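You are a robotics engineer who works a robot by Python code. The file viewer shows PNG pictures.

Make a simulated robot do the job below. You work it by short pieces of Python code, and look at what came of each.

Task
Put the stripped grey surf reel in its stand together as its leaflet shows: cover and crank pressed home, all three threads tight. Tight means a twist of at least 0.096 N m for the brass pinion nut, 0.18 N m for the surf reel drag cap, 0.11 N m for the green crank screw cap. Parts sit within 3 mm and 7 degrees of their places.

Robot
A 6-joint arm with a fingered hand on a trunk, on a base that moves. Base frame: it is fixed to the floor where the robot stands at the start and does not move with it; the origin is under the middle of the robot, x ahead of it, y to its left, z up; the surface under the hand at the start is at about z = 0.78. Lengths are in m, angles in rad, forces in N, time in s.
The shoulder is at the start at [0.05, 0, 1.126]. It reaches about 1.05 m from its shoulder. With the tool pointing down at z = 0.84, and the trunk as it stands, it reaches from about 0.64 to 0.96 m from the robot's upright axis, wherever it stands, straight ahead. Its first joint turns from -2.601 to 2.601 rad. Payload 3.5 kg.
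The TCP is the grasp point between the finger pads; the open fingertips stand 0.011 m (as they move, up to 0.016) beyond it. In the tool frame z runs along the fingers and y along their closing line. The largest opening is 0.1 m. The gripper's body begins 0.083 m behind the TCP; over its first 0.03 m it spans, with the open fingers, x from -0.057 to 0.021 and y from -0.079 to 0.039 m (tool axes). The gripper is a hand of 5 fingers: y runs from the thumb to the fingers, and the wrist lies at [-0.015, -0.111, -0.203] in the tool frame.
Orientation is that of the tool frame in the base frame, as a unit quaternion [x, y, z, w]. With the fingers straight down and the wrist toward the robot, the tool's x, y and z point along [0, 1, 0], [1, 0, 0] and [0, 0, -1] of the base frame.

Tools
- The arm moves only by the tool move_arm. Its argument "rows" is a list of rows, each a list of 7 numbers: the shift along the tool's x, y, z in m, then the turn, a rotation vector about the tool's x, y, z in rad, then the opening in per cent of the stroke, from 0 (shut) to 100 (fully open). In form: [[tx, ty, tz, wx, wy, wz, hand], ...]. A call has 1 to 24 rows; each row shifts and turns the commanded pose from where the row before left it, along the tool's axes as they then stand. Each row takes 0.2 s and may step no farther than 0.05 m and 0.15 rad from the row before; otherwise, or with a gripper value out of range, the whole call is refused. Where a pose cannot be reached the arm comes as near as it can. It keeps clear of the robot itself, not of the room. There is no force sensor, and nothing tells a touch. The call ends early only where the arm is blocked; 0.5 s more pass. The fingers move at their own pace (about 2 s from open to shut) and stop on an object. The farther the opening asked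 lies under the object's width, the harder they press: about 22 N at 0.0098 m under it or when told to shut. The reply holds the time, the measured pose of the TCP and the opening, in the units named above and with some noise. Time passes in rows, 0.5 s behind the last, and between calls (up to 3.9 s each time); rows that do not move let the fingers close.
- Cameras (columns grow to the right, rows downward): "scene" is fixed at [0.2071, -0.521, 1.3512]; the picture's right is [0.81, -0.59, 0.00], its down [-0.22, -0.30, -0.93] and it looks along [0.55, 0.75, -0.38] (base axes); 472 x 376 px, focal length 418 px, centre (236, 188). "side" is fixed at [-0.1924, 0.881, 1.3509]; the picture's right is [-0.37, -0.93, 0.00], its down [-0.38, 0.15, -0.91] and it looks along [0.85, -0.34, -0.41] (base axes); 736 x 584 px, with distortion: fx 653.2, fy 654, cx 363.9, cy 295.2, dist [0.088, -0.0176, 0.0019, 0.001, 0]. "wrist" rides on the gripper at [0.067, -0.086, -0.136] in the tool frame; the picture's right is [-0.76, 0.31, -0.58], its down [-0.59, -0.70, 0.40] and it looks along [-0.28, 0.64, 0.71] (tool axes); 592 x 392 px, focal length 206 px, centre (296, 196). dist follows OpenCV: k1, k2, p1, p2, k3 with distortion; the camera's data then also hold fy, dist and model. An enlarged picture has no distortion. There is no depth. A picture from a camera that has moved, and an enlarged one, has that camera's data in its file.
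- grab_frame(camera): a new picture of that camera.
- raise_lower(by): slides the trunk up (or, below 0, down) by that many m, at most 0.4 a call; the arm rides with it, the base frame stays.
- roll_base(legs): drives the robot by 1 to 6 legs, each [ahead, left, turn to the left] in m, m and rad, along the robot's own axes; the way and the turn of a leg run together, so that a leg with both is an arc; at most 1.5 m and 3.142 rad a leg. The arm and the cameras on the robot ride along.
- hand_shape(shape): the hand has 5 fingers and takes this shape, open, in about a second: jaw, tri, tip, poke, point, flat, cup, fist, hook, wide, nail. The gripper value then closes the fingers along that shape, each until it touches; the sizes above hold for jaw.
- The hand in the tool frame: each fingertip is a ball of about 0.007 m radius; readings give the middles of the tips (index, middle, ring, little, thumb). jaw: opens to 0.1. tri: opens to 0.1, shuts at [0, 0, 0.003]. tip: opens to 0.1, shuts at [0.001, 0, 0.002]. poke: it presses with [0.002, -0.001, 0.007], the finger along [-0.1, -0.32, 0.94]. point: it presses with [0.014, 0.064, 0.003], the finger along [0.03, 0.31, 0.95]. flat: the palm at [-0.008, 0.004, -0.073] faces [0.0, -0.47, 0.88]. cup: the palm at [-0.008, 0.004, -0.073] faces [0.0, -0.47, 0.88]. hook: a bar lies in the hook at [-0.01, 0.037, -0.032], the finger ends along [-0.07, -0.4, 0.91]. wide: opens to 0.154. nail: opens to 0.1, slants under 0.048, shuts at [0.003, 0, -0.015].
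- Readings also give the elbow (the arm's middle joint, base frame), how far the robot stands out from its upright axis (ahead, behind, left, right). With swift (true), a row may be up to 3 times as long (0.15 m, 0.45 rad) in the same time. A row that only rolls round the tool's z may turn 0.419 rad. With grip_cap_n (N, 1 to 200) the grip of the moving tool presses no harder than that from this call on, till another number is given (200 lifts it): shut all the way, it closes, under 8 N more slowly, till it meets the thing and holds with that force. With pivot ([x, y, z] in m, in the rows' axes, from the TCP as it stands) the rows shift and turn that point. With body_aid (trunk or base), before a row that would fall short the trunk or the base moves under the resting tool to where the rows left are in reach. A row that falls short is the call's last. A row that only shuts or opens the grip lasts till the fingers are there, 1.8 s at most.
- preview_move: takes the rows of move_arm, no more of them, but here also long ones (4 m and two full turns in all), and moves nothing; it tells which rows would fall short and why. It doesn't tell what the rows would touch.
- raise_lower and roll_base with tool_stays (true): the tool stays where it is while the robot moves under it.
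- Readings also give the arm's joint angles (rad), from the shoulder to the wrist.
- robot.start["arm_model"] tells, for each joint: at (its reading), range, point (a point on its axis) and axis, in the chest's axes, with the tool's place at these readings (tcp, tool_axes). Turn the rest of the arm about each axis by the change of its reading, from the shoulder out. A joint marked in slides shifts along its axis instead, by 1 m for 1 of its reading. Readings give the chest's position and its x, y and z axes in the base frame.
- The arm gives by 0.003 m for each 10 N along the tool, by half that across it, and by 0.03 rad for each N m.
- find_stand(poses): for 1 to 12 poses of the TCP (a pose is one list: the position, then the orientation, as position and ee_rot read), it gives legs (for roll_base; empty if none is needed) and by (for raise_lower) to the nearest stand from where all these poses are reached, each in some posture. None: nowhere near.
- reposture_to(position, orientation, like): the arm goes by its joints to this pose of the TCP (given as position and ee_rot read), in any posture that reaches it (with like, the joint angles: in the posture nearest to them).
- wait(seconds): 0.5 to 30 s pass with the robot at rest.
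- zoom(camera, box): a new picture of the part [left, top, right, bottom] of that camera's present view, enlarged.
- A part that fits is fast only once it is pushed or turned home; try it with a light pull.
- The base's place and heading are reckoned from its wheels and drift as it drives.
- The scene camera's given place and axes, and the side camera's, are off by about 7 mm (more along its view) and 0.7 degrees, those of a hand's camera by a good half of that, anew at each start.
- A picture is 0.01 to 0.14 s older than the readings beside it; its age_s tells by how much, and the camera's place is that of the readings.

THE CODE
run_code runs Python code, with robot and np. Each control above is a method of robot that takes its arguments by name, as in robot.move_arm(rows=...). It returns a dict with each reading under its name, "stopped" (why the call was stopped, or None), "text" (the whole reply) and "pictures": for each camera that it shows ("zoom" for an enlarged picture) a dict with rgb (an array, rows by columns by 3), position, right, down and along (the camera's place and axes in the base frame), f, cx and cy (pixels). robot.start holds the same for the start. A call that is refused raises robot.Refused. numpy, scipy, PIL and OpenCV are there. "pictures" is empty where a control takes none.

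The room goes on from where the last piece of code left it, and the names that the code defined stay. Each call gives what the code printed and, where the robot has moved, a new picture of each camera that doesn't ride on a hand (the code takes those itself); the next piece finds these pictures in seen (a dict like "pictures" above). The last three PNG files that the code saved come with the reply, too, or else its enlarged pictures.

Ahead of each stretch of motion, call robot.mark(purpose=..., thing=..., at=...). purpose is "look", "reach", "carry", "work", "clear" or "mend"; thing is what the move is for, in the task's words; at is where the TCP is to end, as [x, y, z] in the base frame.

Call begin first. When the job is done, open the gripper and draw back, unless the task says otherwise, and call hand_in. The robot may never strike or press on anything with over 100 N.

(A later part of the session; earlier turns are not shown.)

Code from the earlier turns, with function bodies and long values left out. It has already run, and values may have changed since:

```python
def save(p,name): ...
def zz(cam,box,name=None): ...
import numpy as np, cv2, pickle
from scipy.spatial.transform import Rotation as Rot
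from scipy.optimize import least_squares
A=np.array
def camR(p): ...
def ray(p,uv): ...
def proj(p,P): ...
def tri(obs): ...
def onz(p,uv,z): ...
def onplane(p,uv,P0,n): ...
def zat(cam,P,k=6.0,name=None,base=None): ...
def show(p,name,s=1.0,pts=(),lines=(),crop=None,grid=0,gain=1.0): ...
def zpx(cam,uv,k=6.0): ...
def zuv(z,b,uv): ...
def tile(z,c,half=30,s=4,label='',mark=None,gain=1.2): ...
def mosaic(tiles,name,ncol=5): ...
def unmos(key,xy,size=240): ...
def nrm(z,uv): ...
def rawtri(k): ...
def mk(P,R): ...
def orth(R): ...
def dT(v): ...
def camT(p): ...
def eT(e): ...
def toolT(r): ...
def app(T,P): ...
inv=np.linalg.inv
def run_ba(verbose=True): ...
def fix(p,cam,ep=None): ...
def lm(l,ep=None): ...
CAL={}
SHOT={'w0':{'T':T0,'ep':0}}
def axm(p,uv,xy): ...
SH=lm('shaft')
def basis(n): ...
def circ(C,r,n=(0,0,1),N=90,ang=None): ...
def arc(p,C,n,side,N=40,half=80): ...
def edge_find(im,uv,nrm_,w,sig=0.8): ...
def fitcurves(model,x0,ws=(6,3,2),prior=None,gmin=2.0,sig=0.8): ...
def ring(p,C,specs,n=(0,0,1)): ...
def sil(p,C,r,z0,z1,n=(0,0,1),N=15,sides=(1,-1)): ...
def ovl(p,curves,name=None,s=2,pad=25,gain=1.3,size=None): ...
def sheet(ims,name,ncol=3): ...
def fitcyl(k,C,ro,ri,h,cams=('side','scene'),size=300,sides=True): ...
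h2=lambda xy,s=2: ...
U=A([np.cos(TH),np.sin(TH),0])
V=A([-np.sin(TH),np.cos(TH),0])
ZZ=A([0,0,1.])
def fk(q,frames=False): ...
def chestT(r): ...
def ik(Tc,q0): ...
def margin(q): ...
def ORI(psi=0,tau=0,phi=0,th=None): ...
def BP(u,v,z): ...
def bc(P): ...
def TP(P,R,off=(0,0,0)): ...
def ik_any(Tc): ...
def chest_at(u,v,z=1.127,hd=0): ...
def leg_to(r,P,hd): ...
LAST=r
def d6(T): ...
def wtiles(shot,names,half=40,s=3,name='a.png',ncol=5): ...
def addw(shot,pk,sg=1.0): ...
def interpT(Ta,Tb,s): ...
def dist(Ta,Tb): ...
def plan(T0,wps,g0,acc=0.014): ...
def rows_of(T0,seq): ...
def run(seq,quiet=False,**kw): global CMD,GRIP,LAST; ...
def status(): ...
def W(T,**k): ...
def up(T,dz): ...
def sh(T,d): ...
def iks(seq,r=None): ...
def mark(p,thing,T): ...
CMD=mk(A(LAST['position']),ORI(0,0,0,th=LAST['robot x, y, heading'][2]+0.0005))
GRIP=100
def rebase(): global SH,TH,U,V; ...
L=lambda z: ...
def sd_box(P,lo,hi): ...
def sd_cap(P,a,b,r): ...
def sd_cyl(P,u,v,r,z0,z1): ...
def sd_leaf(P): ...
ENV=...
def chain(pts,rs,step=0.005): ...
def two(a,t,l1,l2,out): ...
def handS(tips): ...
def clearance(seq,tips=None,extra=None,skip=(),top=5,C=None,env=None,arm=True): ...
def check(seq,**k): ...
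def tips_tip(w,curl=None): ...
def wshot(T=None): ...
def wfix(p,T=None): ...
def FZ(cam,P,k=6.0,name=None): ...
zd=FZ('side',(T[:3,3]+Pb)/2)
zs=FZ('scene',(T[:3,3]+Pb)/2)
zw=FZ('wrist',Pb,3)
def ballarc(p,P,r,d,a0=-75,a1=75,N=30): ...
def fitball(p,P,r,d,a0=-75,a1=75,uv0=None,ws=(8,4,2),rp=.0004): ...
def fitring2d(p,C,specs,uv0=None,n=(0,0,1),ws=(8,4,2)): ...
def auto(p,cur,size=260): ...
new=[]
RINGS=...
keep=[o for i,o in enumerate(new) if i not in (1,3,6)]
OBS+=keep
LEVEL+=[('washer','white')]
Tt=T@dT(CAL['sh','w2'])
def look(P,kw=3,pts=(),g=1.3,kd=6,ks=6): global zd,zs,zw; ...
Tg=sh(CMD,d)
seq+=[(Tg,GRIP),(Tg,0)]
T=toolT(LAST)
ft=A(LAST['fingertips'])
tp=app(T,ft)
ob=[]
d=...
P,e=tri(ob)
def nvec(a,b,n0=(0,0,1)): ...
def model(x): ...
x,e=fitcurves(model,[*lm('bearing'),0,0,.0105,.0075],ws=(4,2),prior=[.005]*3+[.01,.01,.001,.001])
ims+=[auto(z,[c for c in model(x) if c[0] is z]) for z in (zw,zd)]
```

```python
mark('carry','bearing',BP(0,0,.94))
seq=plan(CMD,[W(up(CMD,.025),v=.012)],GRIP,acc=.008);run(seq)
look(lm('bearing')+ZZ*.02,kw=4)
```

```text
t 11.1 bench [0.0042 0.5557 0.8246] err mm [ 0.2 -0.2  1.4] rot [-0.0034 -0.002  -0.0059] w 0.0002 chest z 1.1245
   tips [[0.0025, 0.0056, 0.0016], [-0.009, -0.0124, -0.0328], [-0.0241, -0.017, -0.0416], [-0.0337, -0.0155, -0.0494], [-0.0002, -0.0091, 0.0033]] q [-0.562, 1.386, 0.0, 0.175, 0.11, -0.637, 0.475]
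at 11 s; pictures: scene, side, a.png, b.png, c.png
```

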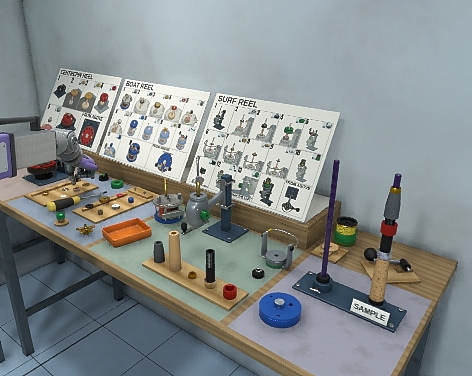

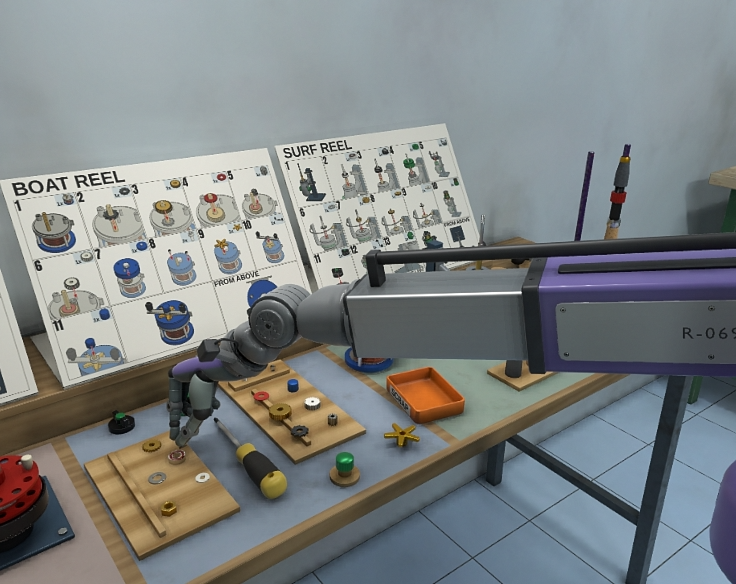

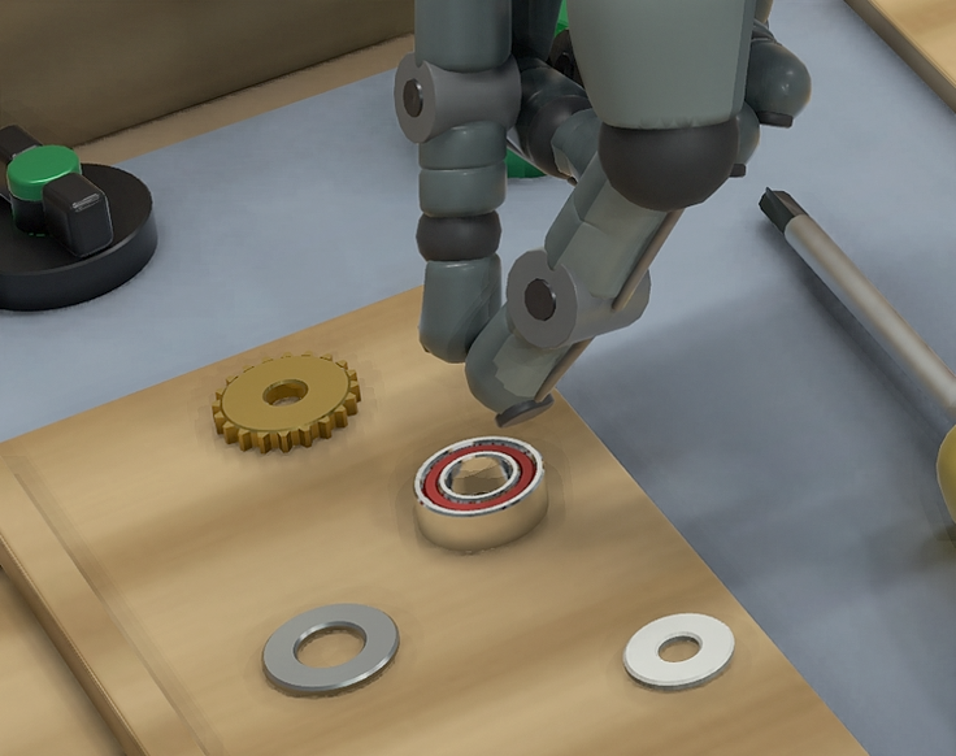

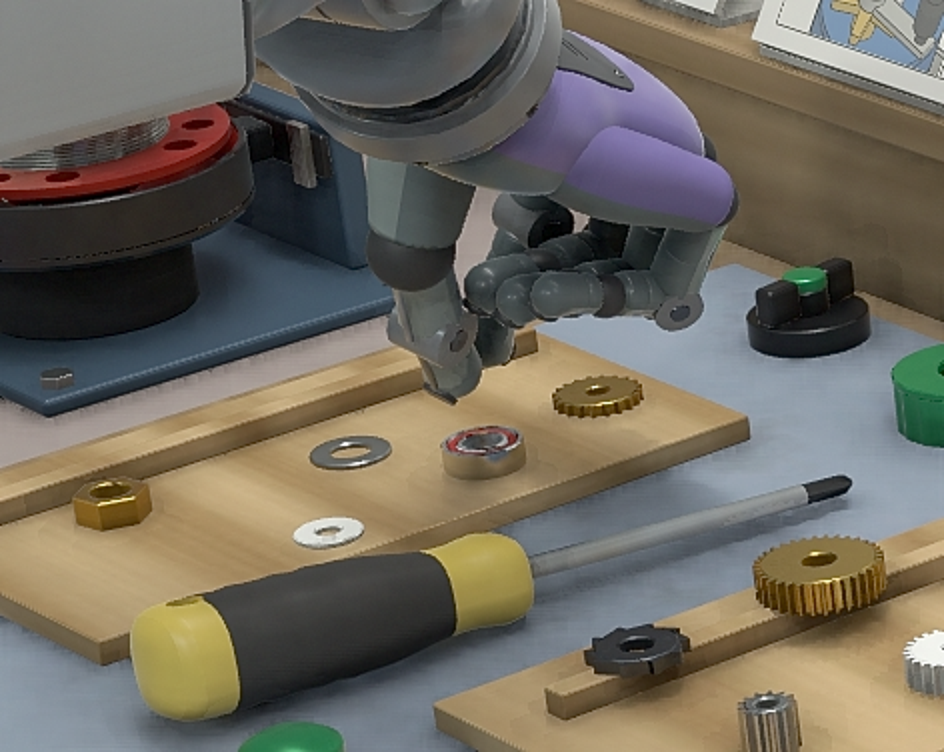

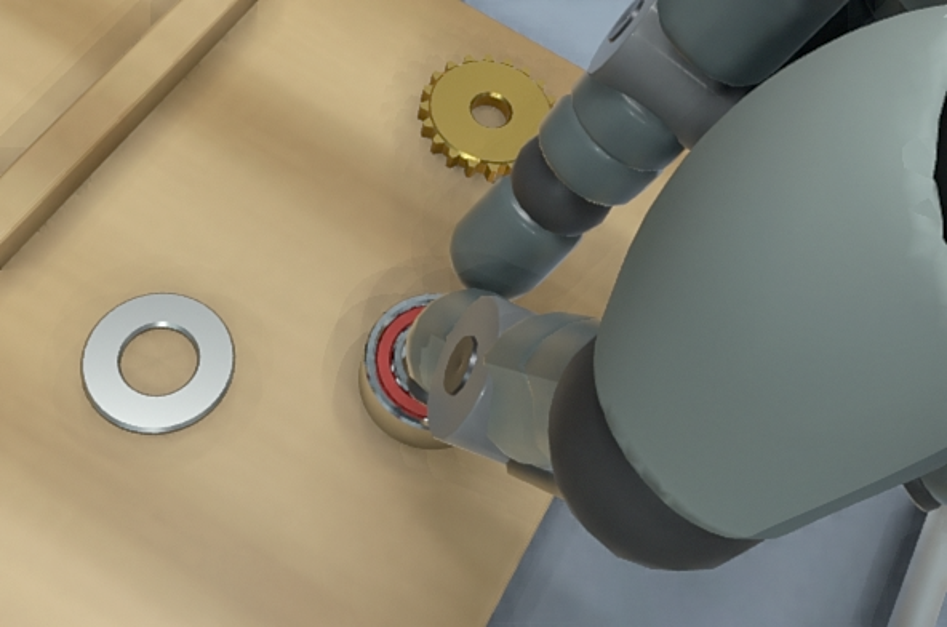

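```python
mark('mend','bearing',lm('bearing'))
r=robot.hand_shape(shape='nail');LAST=r;GRIP=100;print(r['fingertips'])
run([(CMD,32)],grip_cap_n=5)
T=toolT(LAST);ft=A(LAST['fingertips']);tp=app(T,ft);print(bc(tp[[0,4]]))
look(lm('bearing')+ZZ*.03,kw=3,pts=tp[[0,4]])
```

```text
[[0.0002, 0.0542, 0.0006], [-0.009, -0.0124, -0.0328], [-0.0241, -0.017, -0.0416], [-0.0324, -0.016, -0.0491], [-0.0001, -0.0542, 0.0039]]
t 14.1 bench [0.0041 0.5559 0.8243] err mm [-0.  -0.   1.1] rot [-0.0034 -0.002  -0.0059] w 0.0328 chest z 1.1245
   tips [[0.0024, 0.0238, -0.014], [-0.0088, -0.0118, -0.0318], [-0.0241, -0.017, -0.0416], [-0.0335, -0.0155, -0.0491], [0.0016, -0.0243, -0.0148]] q [-0.562, 1.384, 0.0, 0.175, 0.11, -0.637, 0.475]
[[ 0.0281  0.5565  0.8381]
 [-0.0191  0.5474  0.8385]]
at 14 s; pictures: scene, side, a.png, b.png, c.png
```

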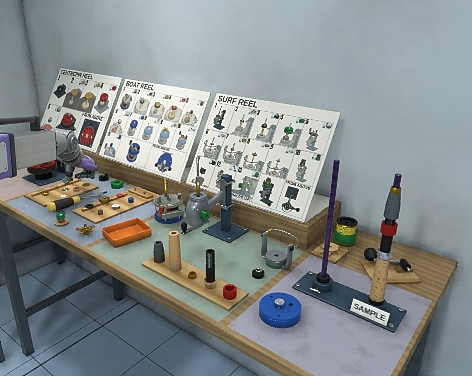

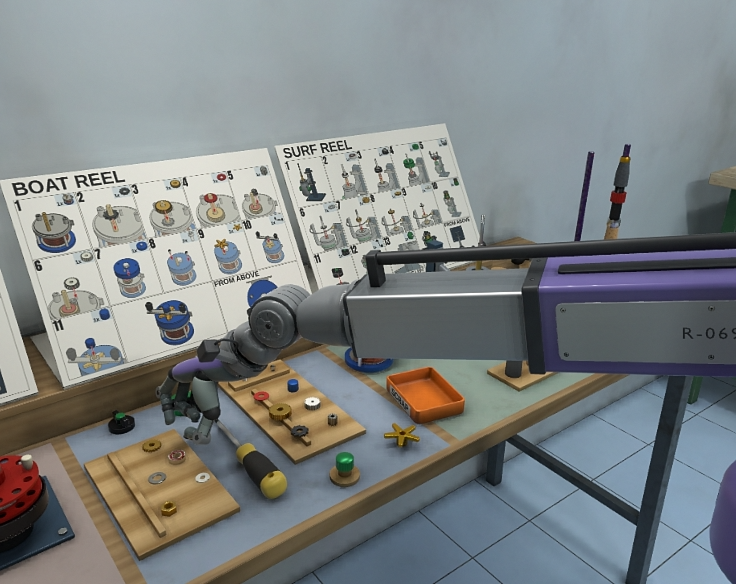

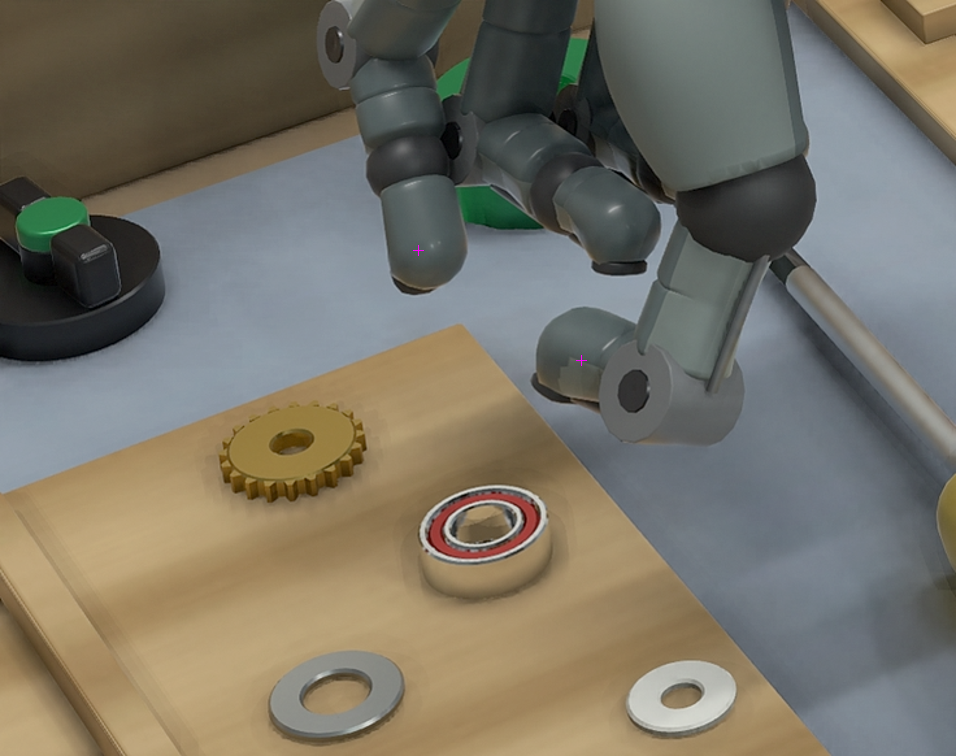

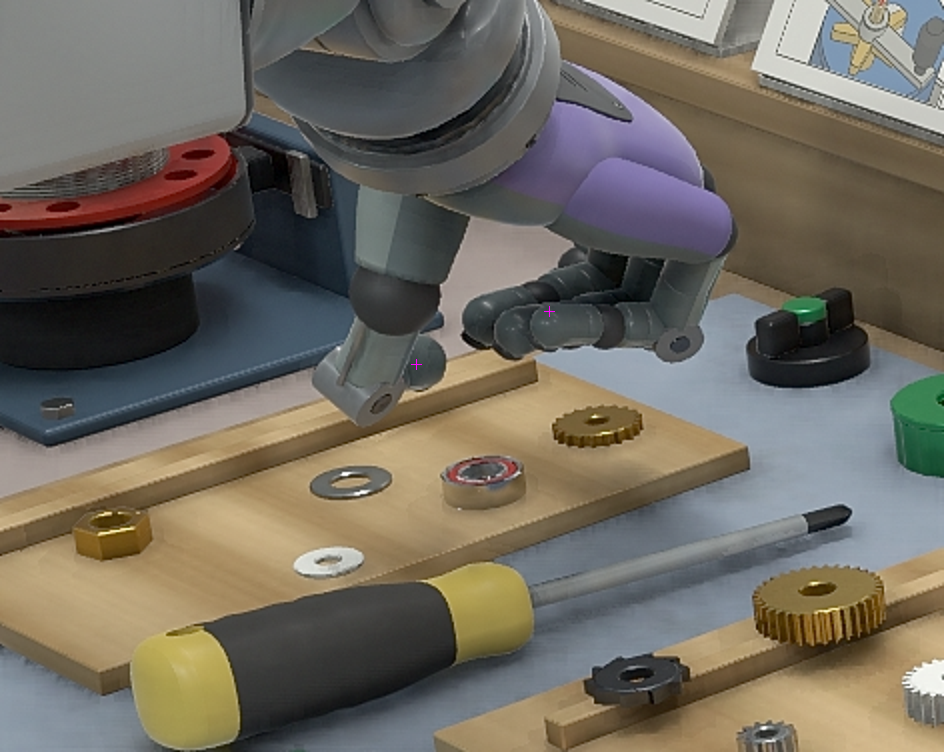

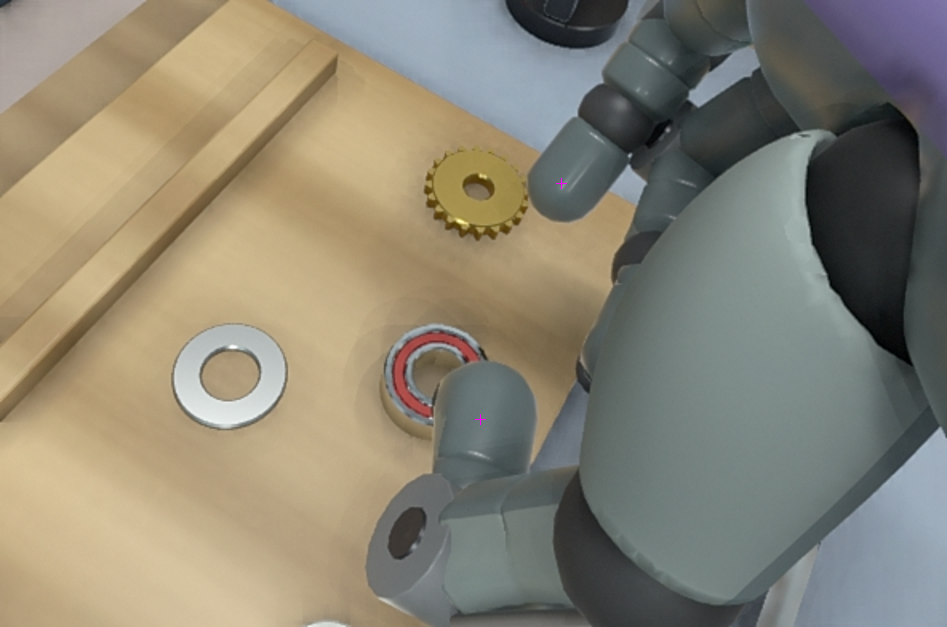

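```python
Ti=inv(T)
for n,a,b in [('iTip',(428,248),(565,184)),('iDIP',(406,162),(609,116)),('iPIP',(385,25),(690,0)),('thTip',(582,352),(487,412)),('thIPside',(632,391),(406,532)),('thMCP',(746,205),(640,545))]:
    P,e=tri([(zd,h2(a,1.3)),(zw,h2(b,1.6))]);print(n,app(Ti,P),np.round(e,4))
P,e=tri([(zs,h2((381,403)))]+[(zd,h2((715,400),1.3))]);print('thIP other',app(Ti,P),e)
print('cam dirs in tool',[Ti[:3,:3]@((z['position']-T[:3,3])/np.linalg.norm(z['position']-T[:3,3])) for z in (zd,zs,zw)])
show(zd,'a.png',4,crop=[270,110,590,350],gain=1.6)
show(zs,'b.png',8,crop=[140,130,280,230],gain=1.6)
```

```text
iTip [ 0.002   0.0228 -0.0151] [0.0005 0.0005]
iDIP [ 0.0051  0.0304 -0.0279] [0.0002 0.0002]
iPIP [ 0.0097  0.0403 -0.0497] [0.0005 0.0005]
thTip [ 0.0016 -0.0235 -0.0161] [0.0002 0.0002]
thIPside [ 0.0084 -0.046  -0.0197] [0.0002 0.0002]
thMCP [-0.0045 -0.0454 -0.0514] [0.0007 0.0007]
thIP other [-0.0089 -0.0466 -0.0175] [0.000498628268903096, 0.000498628268903202]
cam dirs in tool [array([ 0.5903, -0.7197, -0.3656]), array([-0.5148, -0.6009, -0.6114]), array([ 0.3619, -0.4997, -0.787 ])]
at 14 s; pictures: a.png, b.png
```

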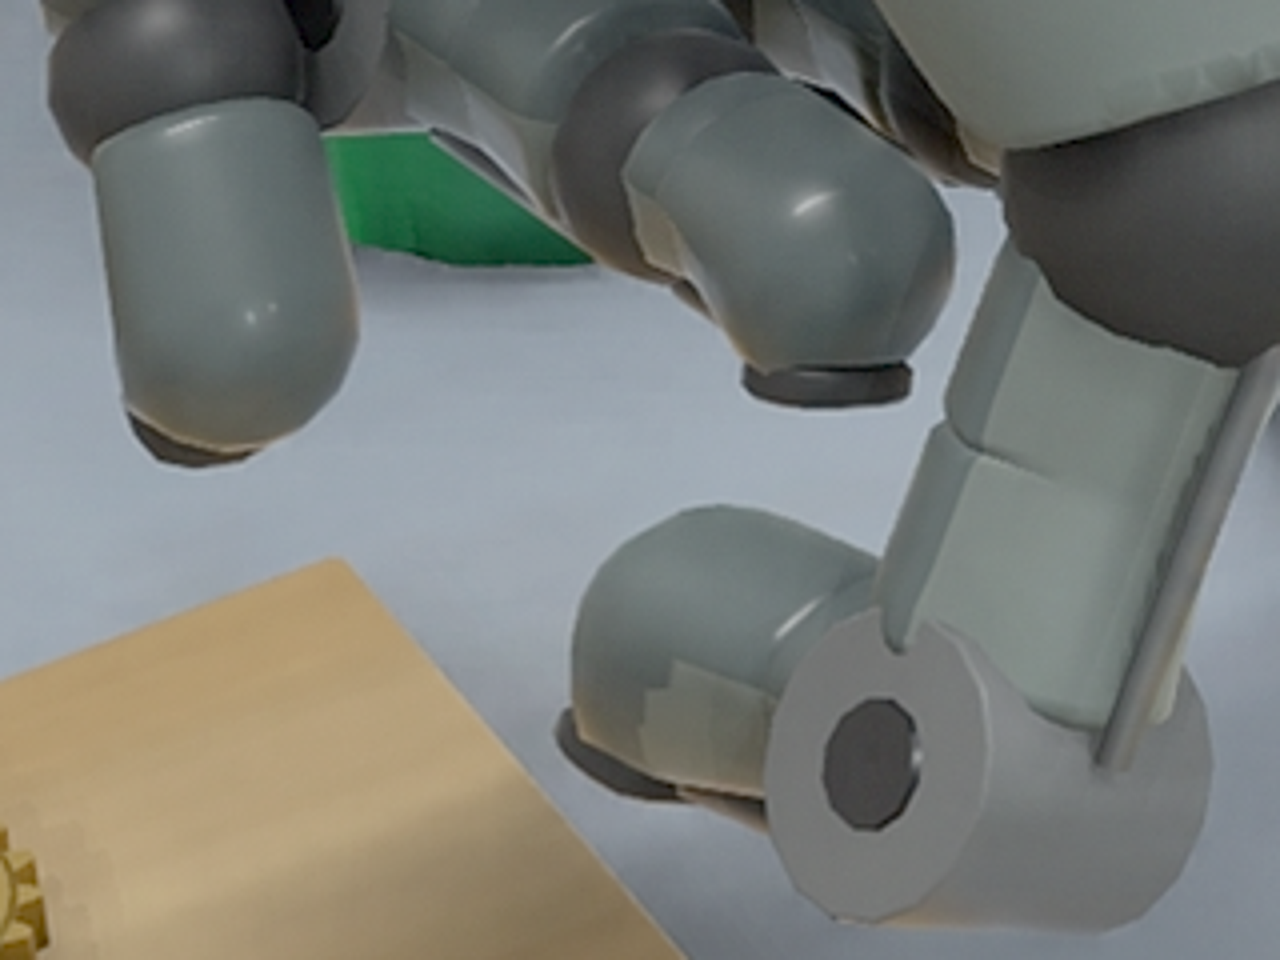

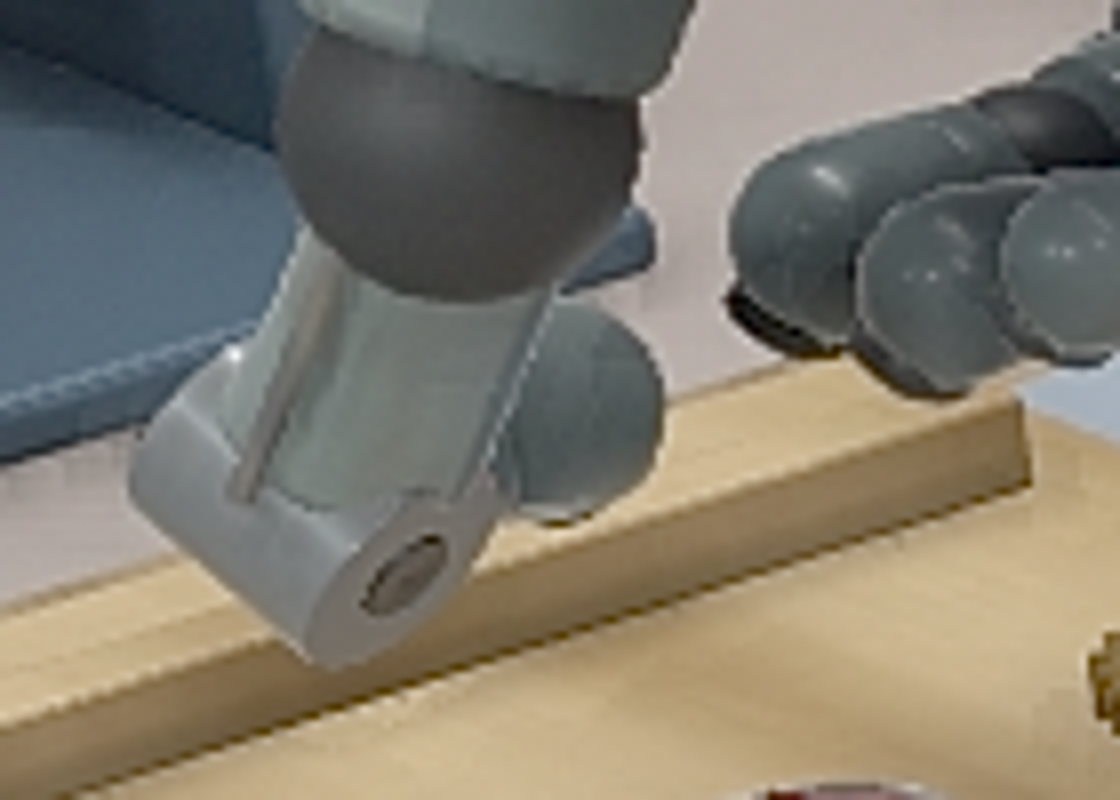

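```python
mark('mend','bearing',lm('bearing'))
ob=[];ims=[]
for z in (zd,zs):
    c,rr,cur=fitring2d(z,lm('bearing'),RINGS['bearing'],ws=(5,3,2));ob.append((z,c));ims.append(auto(z,cur))
Pb,e=tri(ob);print('bearing',bc(Pb),e);Pb=onz(zd,ob[0][1],lm('bearing')[2]);print(bc(Pb))
c,rr,cur=fitring2d(zw,Pb,[(.0103,0,[(-170,-10)]),(.0055,0,[(-170,-10)])],ws=(4,2));ims.append(auto(zw,cur));print('wrist',bc(onz(zw,c,Pb[2])));sheet(ims,'a.png')
ZT=0.7893
Tg=TP([Pb[0],Pb[1],ZT+.0082-.0019-.0012],ORI(10,18),(0.0022,0,-0.0126))
seq=plan(CMD,[W(up(Tg,.014),v=.016,b=.01),W(Tg,v=.006)],GRIP);check(seq)
run(seq,grip_cap_n=5)
T=toolT(LAST);print(bc(app(T,A(LAST['fingertips'])[[0,4]])))
run([(CMD,0)]);T=toolT(LAST);print(bc(app(T,A(LAST['fingertips'])[[0,4]])))
look(Pb,kw=4)
```

```text
bearing [0.0024 0.5593 0.797 ] [5.269851675639518e-05, 5.26985167564842e-05]
[0.0029 0.5592 0.7966]
wrist [0.0033 0.5601 0.7966]
5 rows; margin 0.68 dq max [0.01 0.01 0.   0.   0.06 0.01 0.04] end q [-0.6   1.34  0.    0.19 -0.04 -0.63  0.56]
  clear [('index', 'tray', -3.2, 4), ('thumb', 'tray', -3.0, 4), ('index', 'table', 4.6, 4), ('thumb', 'table', 4.8, 4), ('middle', 'tray', 6.8, 4)]
t 15.5 bench [0.0036 0.5611 0.783 ] err mm [0.9 0.4 1.3] rot [-0.0036  0.004  -0.0062] w 0.0332 chest z 1.1245
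   tips [[0.0018, 0.0235, -0.0143], [-0.0073, -0.0113, -0.0325], [-0.0241, -0.017, -0.0416], [-0.0335, -0.0155, -0.0491], [0.0016, -0.0243, -0.0148]] q [-0.595, 1.34, 0.0, 0.19, -0.038, -0.637, 0.559]
[[ 0.0272  0.5624  0.797 ]
 [-0.0198  0.554   0.7977]]
t 17.0 bench [0.003  0.561  0.7834] err mm [0.4 0.2 1.7] rot [-0.0036  0.004  -0.0062] w 0.0154 chest z 1.1245
   tips [[0.0026, 0.0144, -0.0141], [-0.008, -0.0151, -0.0384], [-0.023, -0.0179, -0.0466], [-0.0314, -0.0167, -0.056], [0.0029, -0.0166, -0.0147]] q [-0.595, 1.34, 0.0, 0.19, -0.038, -0.637, 0.559]
[[ 0.0176  0.5616  0.7975]
 [-0.013   0.5565  0.7984]]
at 17 s; pictures: scene, side, a.png, b.png, c.png
```

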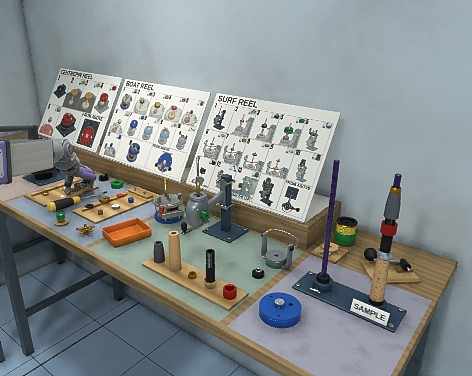

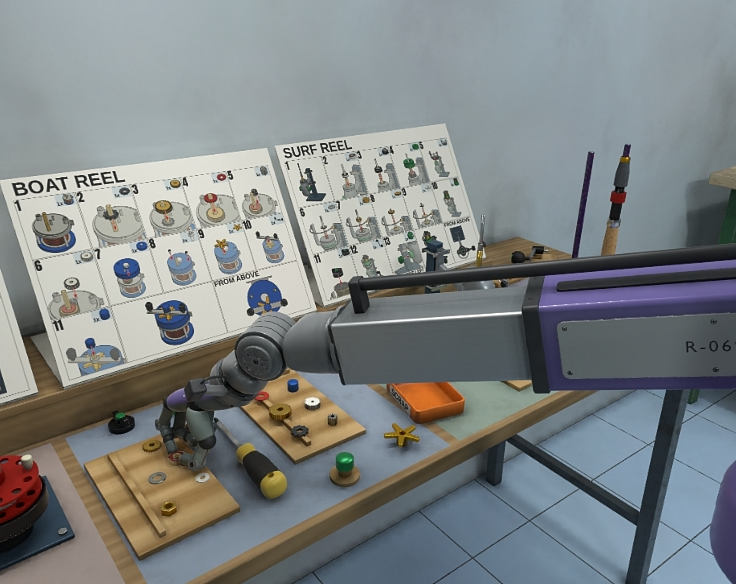

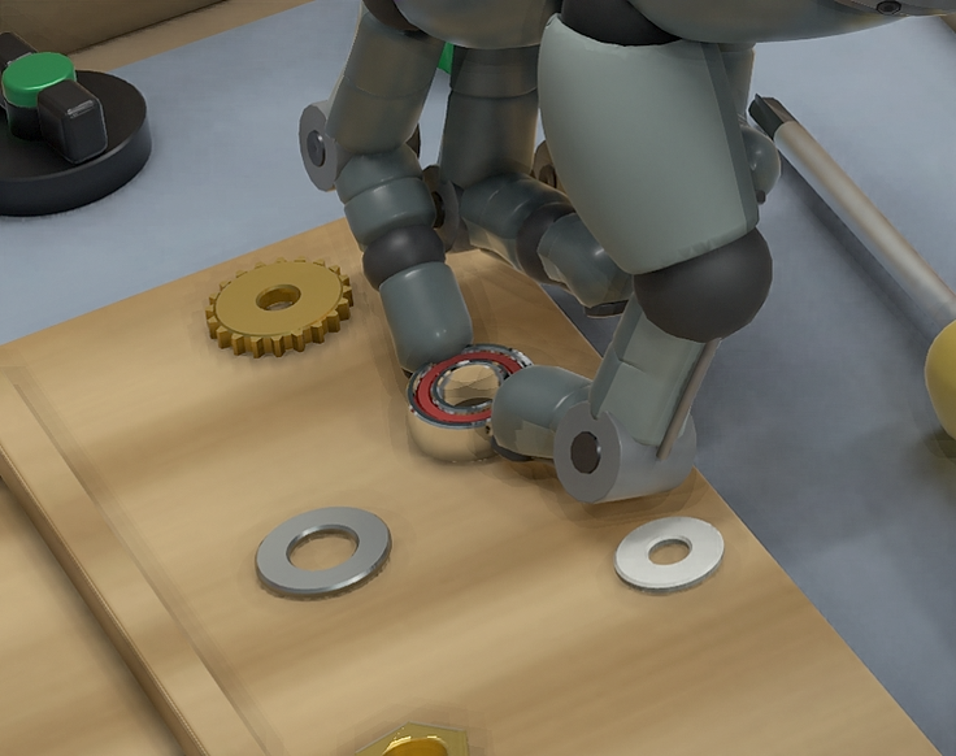

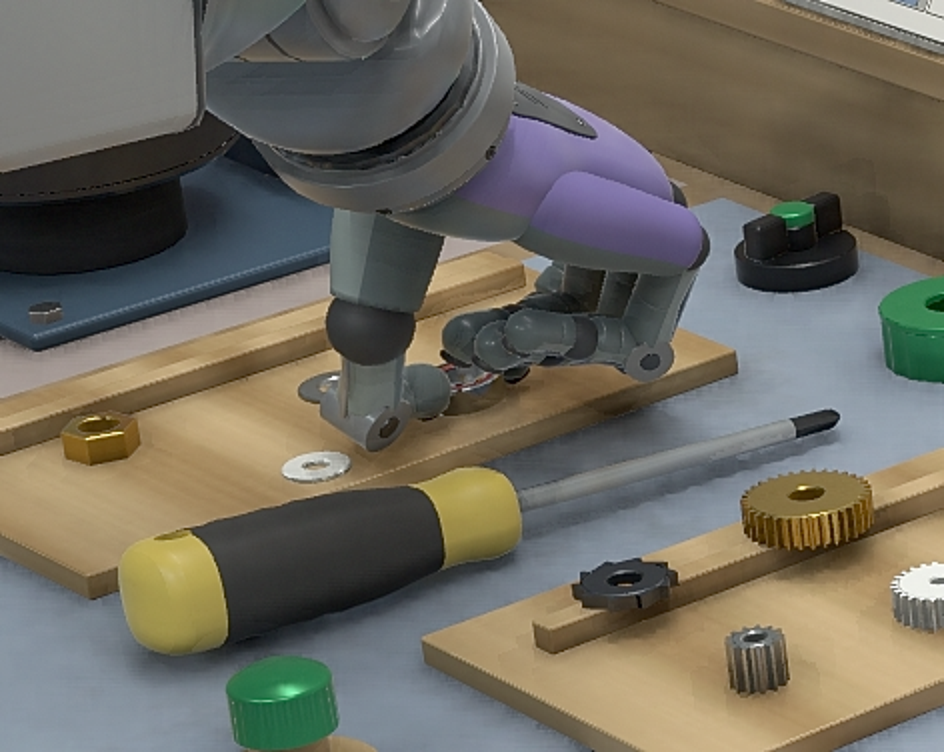

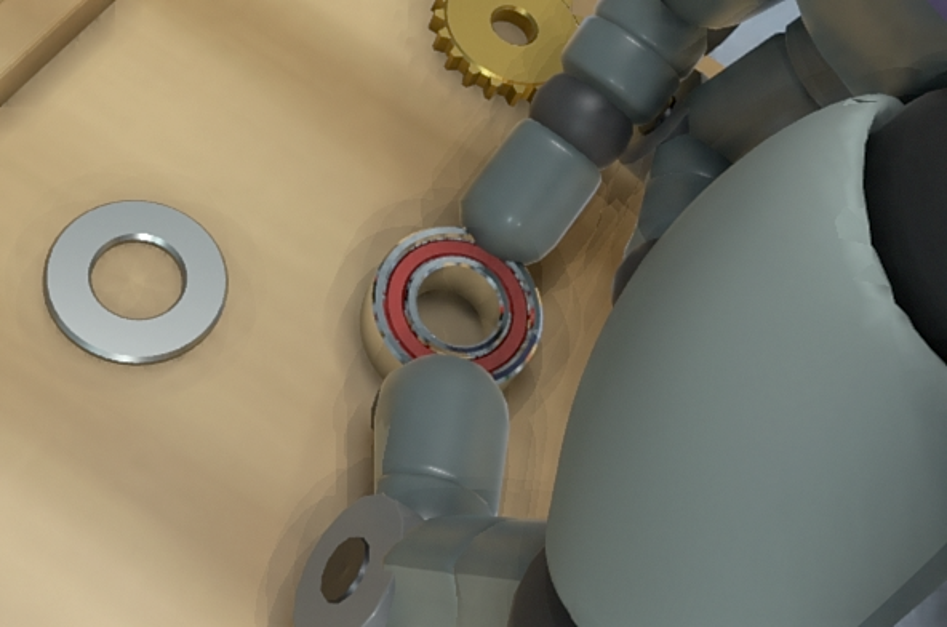

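```python
mark('carry','bearing',BP(0,0,.925))
run([(up(CMD,d),0) for d in (.004,.012,.020,.028)])
look(Pb+ZZ*.02,kw=4)
```

```text
t 18.3 bench [0.0015 0.5607 0.8099] err mm [-1.  -0.5  0.2] rot [-0.0036  0.004  -0.0062] w 0.0146 chest z 1.1245
   tips [[0.0026, 0.0144, -0.0141], [-0.008, -0.0143, -0.0472], [-0.0226, -0.0204, -0.0526], [-0.0323, -0.0164, -0.0608], [0.0029, -0.0171, -0.0151]] q [-0.595, 1.382, 0.0, 0.185, -0.038, -0.677, 0.559]
at 18 s; pictures: scene, side, a.png, b.png, c.png
```

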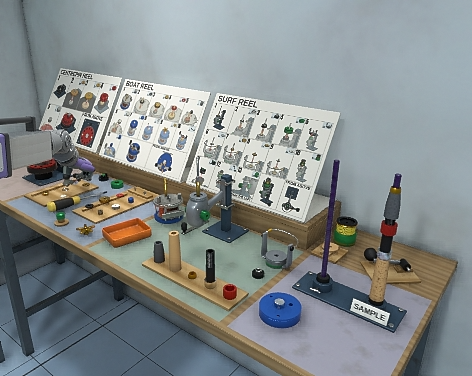

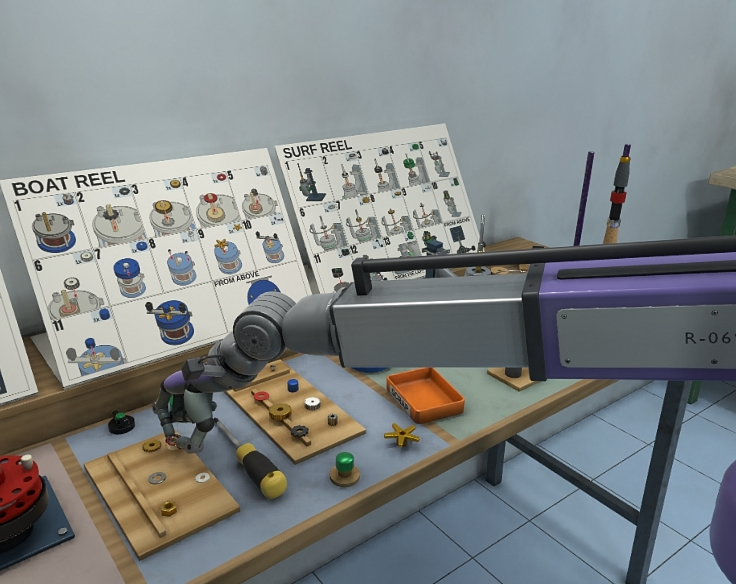

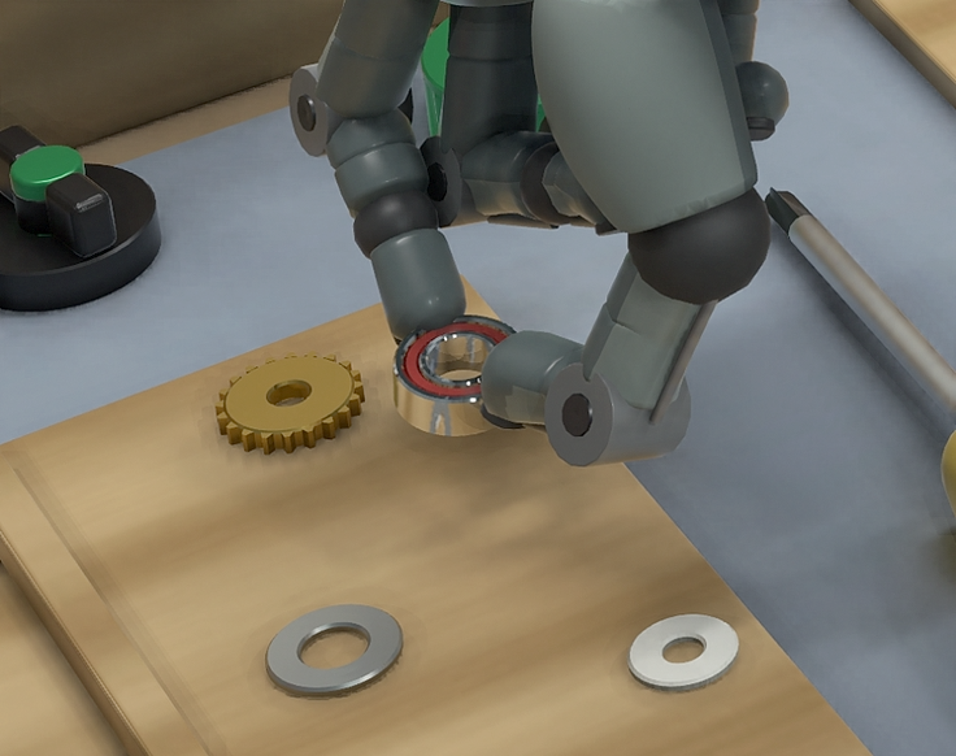

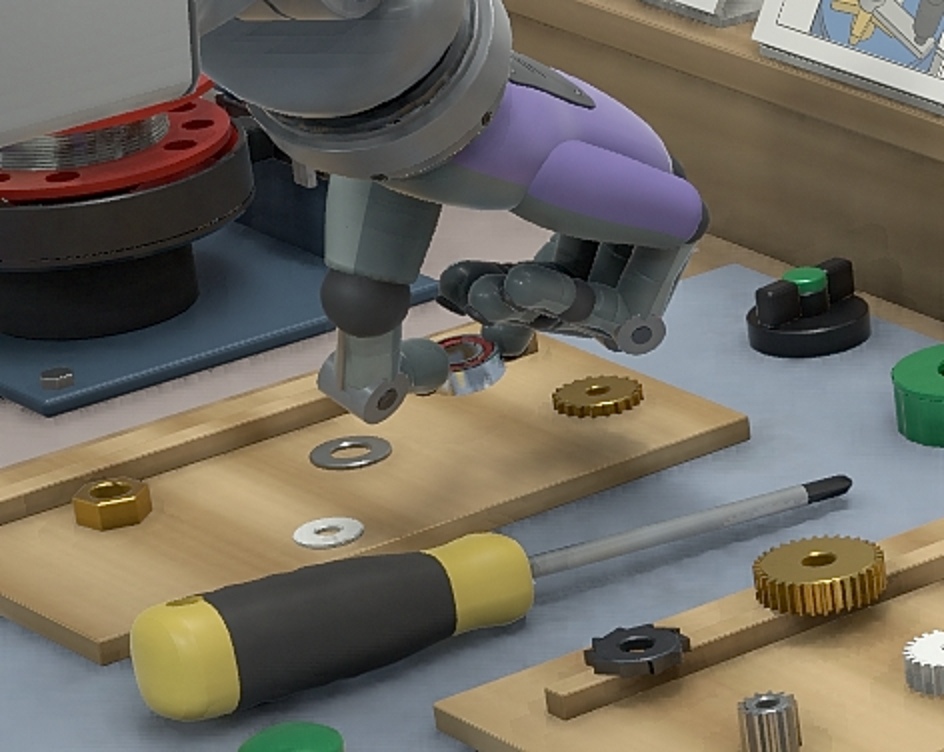

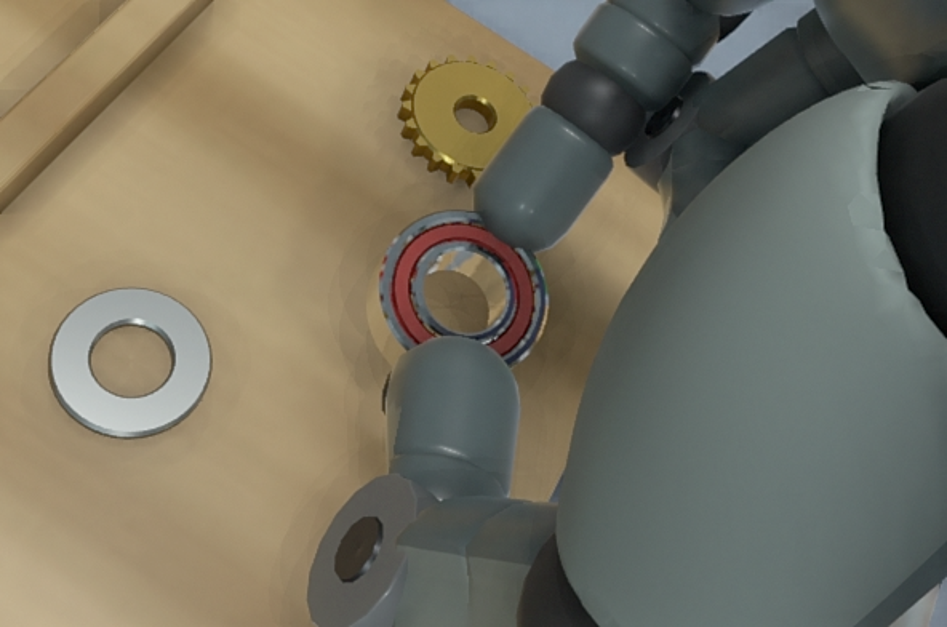

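```python
def ell_pose(obs,x0,r_list,n0):
    pass
def fitheld(specs,C0,n0,ws=(6,3,2),prior=(.004,.004,.004,.03,.03),names='a.png',free=None):
    """specs: list of (pic, [(r,dz,side)...], [(r,z0,z1,sides)...])"""
    def model(x):
        n=nvec(x[3],x[4],n0);out=[]
        for sp in specs:
            out+=ring(sp[0],x[:3],sp[1],n)
            for r,z0,z1,sd in (sp[2] if len(sp)>2 else []): out+=sil(sp[0],x[:3],r,z0,z1,n,sides=sd)
        return out
    x,e=fitcurves(model,[*C0,0,0],ws=ws,prior=prior);cur=model(x)
    if names: sheet([auto(sp[0],[c for c in cur if c[0] is sp[0]],400) for sp in specs],names,4)
    return x[:3],nvec(x[3],x[4],n0),e
def redmask(z):
    a=z['rgb'].astype(int);return (a[...,0]>1.7*a[...,1])&(a[...,0]>1.7*a[...,2])&(a[...,0]>70)
def fit_red(pics,C0,n0):
    D=[]
    for z in pics:
        m=redmask(z);v,u=np.nonzero(m);c=proj(z,C0);R=.016*z['f']/((C0-z['position'])@z['along']);k=np.hypot(u-c[0],v-c[1])<R;u,v=u[k],v[k]
        d=np.stack([(u-z['cx'])/z['f'],(v-z['cy'])/z['f'],np.ones(len(u))],1)@camR(z).T;D.append((z['position'],d[::max(1,len(d)//300)]))
    def res(x):
        n=nvec(x[3],x[4],n0);r=[]
        for o,d in D:
            P=o+d*(((x[:3]-o)@n)/(d@n))[:,None];r.append((np.linalg.norm(P-x[:3],axis=1)-x[5])*1000*np.abs(d@n)**.5)
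        return np.r_[np.concatenate(r),(x[5]-.0078)*2e4]
    so=least_squares(res,[*C0,0,0,.0078],x_scale=1e-3,loss='soft_l1');return so.x[:3],nvec(so.x[3],so.x[4],n0),so.x[5]
T=toolT(LAST)
C0,e=tri([(zd,h2((459,359),1.3)),(zw,h2((464,290),1.6))]);print(bc(C0),e)
C,n,rr=fit_red([zd,zw,zs],C0,ZZ+V*.3);print(bc(C),n,rr)
C,n,e=fitheld([(zw,[(.0103,0,[(-150,-40),(90,140)]),(.0088,0,[(-150,-40),(90,140)])]),(zd,[(.0103,-.0073,[(-80,10)]),(.0103,0,[(-130,-10)])]),(zs,[(.0103,-.0073,[(-30,70)]),(.0103,0,[(-10,90)])])],C,n,ws=(3,2))
print(bc(C),'n bench',n@U,n@V,'tool',app(inv(T),C),T[:3,:3].T@n,e)
```

```text
[0.0003 0.5623 0.8238] [4.933057588688621e-05, 4.9330575886958696e-05]
[0.0003 0.5622 0.8237] [-0.139  -0.0485  0.9891] 0.007897566425291496
[0.001  0.5622 0.823 ] n bench -0.15837728358686715 -0.03910793903142275 tool [ 0.0054 -0.0003 -0.012 ] [ 0.2917 -0.1678 -0.9417] 0.2838427442578696
at 18 s; pictures: a.png
```

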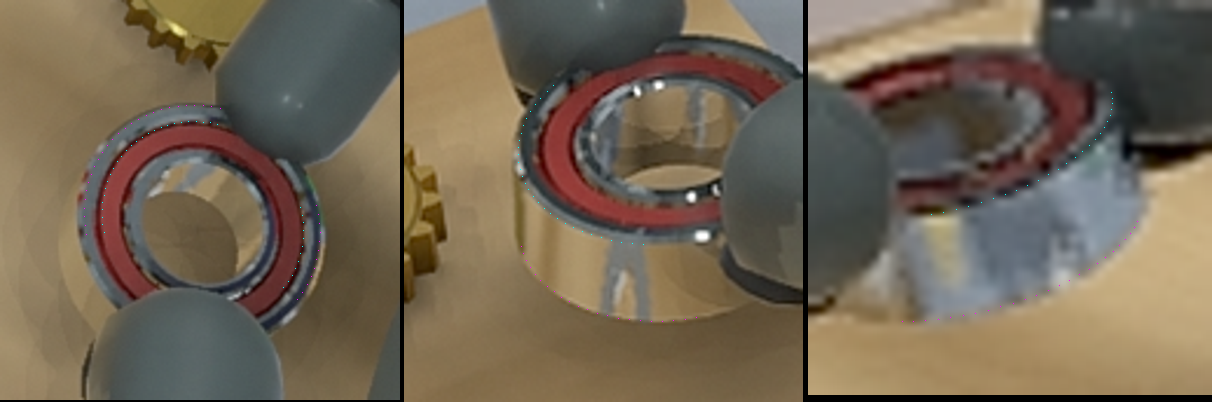

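```python
def fit_bearing(P,n0,names='a.png'):
    global zd,zs,zw
    zd=FZ('side',P);zs=FZ('scene',P);zw=FZ('wrist',P,5);T=toolT(LAST)
    C,n,rr=fit_red([zd,zw,zs],P,n0);print('red',bc(C),n@U,n@V,'tool',app(inv(T),C),T[:3,:3].T@n)
    return C,n
LAST=robot.wait(seconds=1.0);status()
C,n=fit_bearing(C,n);show(zd,'a.png',3,crop=[250,180,500,400])
```

```text
t 19.3 bench [0.0015 0.5606 0.8095] err mm [-1.  -0.6 -0.2] rot [-0.0036  0.004  -0.0062] w 0.0146 chest z 1.1245
   tips [[0.0026, 0.0144, -0.0141], [-0.008, -0.0143, -0.0472], [-0.0226, -0.0204, -0.0526], [-0.0323, -0.0164, -0.0608], [0.0029, -0.0171, -0.0151]] q [-0.595, 1.381, 0.0, 0.185, -0.038, -0.677, 0.559]
red [0.0001 0.5622 0.8235] -0.1431068714502171 -0.039647953437164755 tool [ 0.0059 -0.0011 -0.0128] [ 0.2895 -0.1528 -0.9449]
at 19 s; pictures: scene, side, a.png
```

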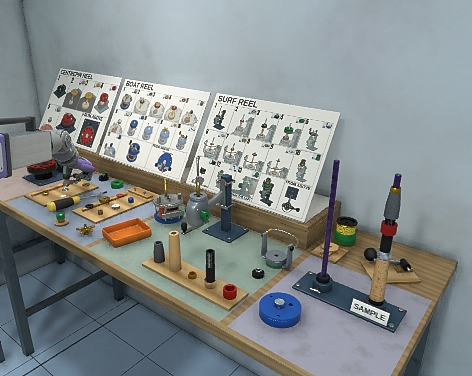

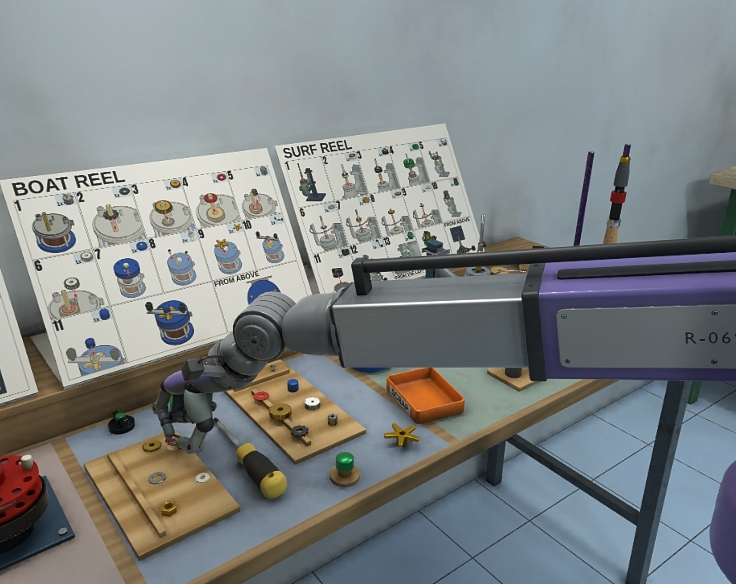

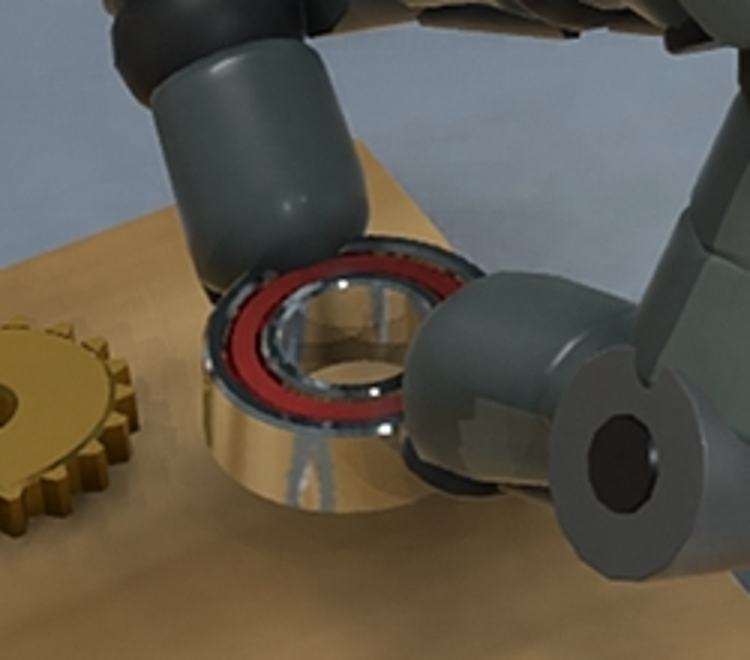

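```python
def level(R,n_tool,target=None):
    t=ZZ if target is None else target
    a=R@n_tool;ax=np.cross(a,t);s=np.linalg.norm(ax)
    return R if s<1e-9 else Rot.from_rotvec(ax/s*np.arctan2(s,a@t)).as_matrix()@R
T=toolT(LAST);Ct=app(inv(T),C);nt=T[:3,:3].T@n;nt=nt*.5+A([.2917,-.1678,-.9417])*.5;nt/=np.linalg.norm(nt)
Rp=level(ORI(0,18),nt)
Tp=TP(SH+ZZ*(.0073+.007),Rp,Ct)
ENV['table']=lambda P:sd_box(P,[-.2,-.55,.74],[.365,1.6,.782]);ENV['tray']=lambda P:sd_box(P,[-.105,.53,.78],[.075,.655,.7893])
check([(up(Tp,-d),0) for d in (0,.03,.06,.09,.105)],top=6)
seq=plan(CMD,[W(sh(up(CMD,.13),-V*.03),b=.1),W(sh(up(Tp,.045),V*.10),b=.1),W(up(Tp,.02),b=.02,v=.03),W(Tp,v=.012)],GRIP,acc=.01);check(seq)
```

```text
5 rows; margin 0.49 dq max [0.   0.05 0.   0.   0.01 0.05 0.02] end q [ 0.31  1.58  0.    0.1   0.4  -1.19 -0.26]
  clear [('index', 'body', -0.6, 4), ('thumb', 'shaft', 3.6, 3), ('index', 'shaft', 3.8, 3), ('palm', 'shaft', 5.1, 4), ('thumb', 'body', 5.2, 4), ('middle', 'shaft', 9.4, 3)]
20 rows; margin 0.41 dq max [0.07 0.05 0.   0.02 0.03 0.06 0.05] end q [ 0.31  1.76  0.    0.11  0.38 -1.36 -0.18]
  clear [('index', 'shaft', 9.7, 19), ('thumb', 'shaft', 14.0, 19), ('middle', 'shaft', 27.1, 19), ('ring', 'shaft', 35.0, 19), ('index', 'tray', 36.0, 0)]
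at 19 s; pictures: none, as the robot has not moved
```

```python
run(seq)
C,n=fit_bearing(app(toolT(LAST),Ct),ZZ);look(SH,kw=4,pts=[SH,C])
```

```text
t 23.8 bench [-0.0023 -0.0008  1.0321] err mm [-1.4  0.7  1.3] rot [ 0.0004  0.0015 -0.0011] w 0.0144 chest z 1.1266
   tips [[0.0026, 0.0144, -0.0141], [-0.008, -0.0143, -0.0472], [-0.0232, -0.0191, -0.0533], [-0.0323, -0.0164, -0.0608], [0.0031, -0.016, -0.0151]] q [0.309, 1.765, 0.0, 0.106, 0.384, -1.358, -0.183]
red [0.0005 0.0009 1.0425] -0.4102000800784959 0.17066379546664678 tool [ 0.0048  0.0011 -0.0097] [ 0.4036 -0.55   -0.7312]
at 24 s; pictures: scene, side, a.png, b.png, c.png
```

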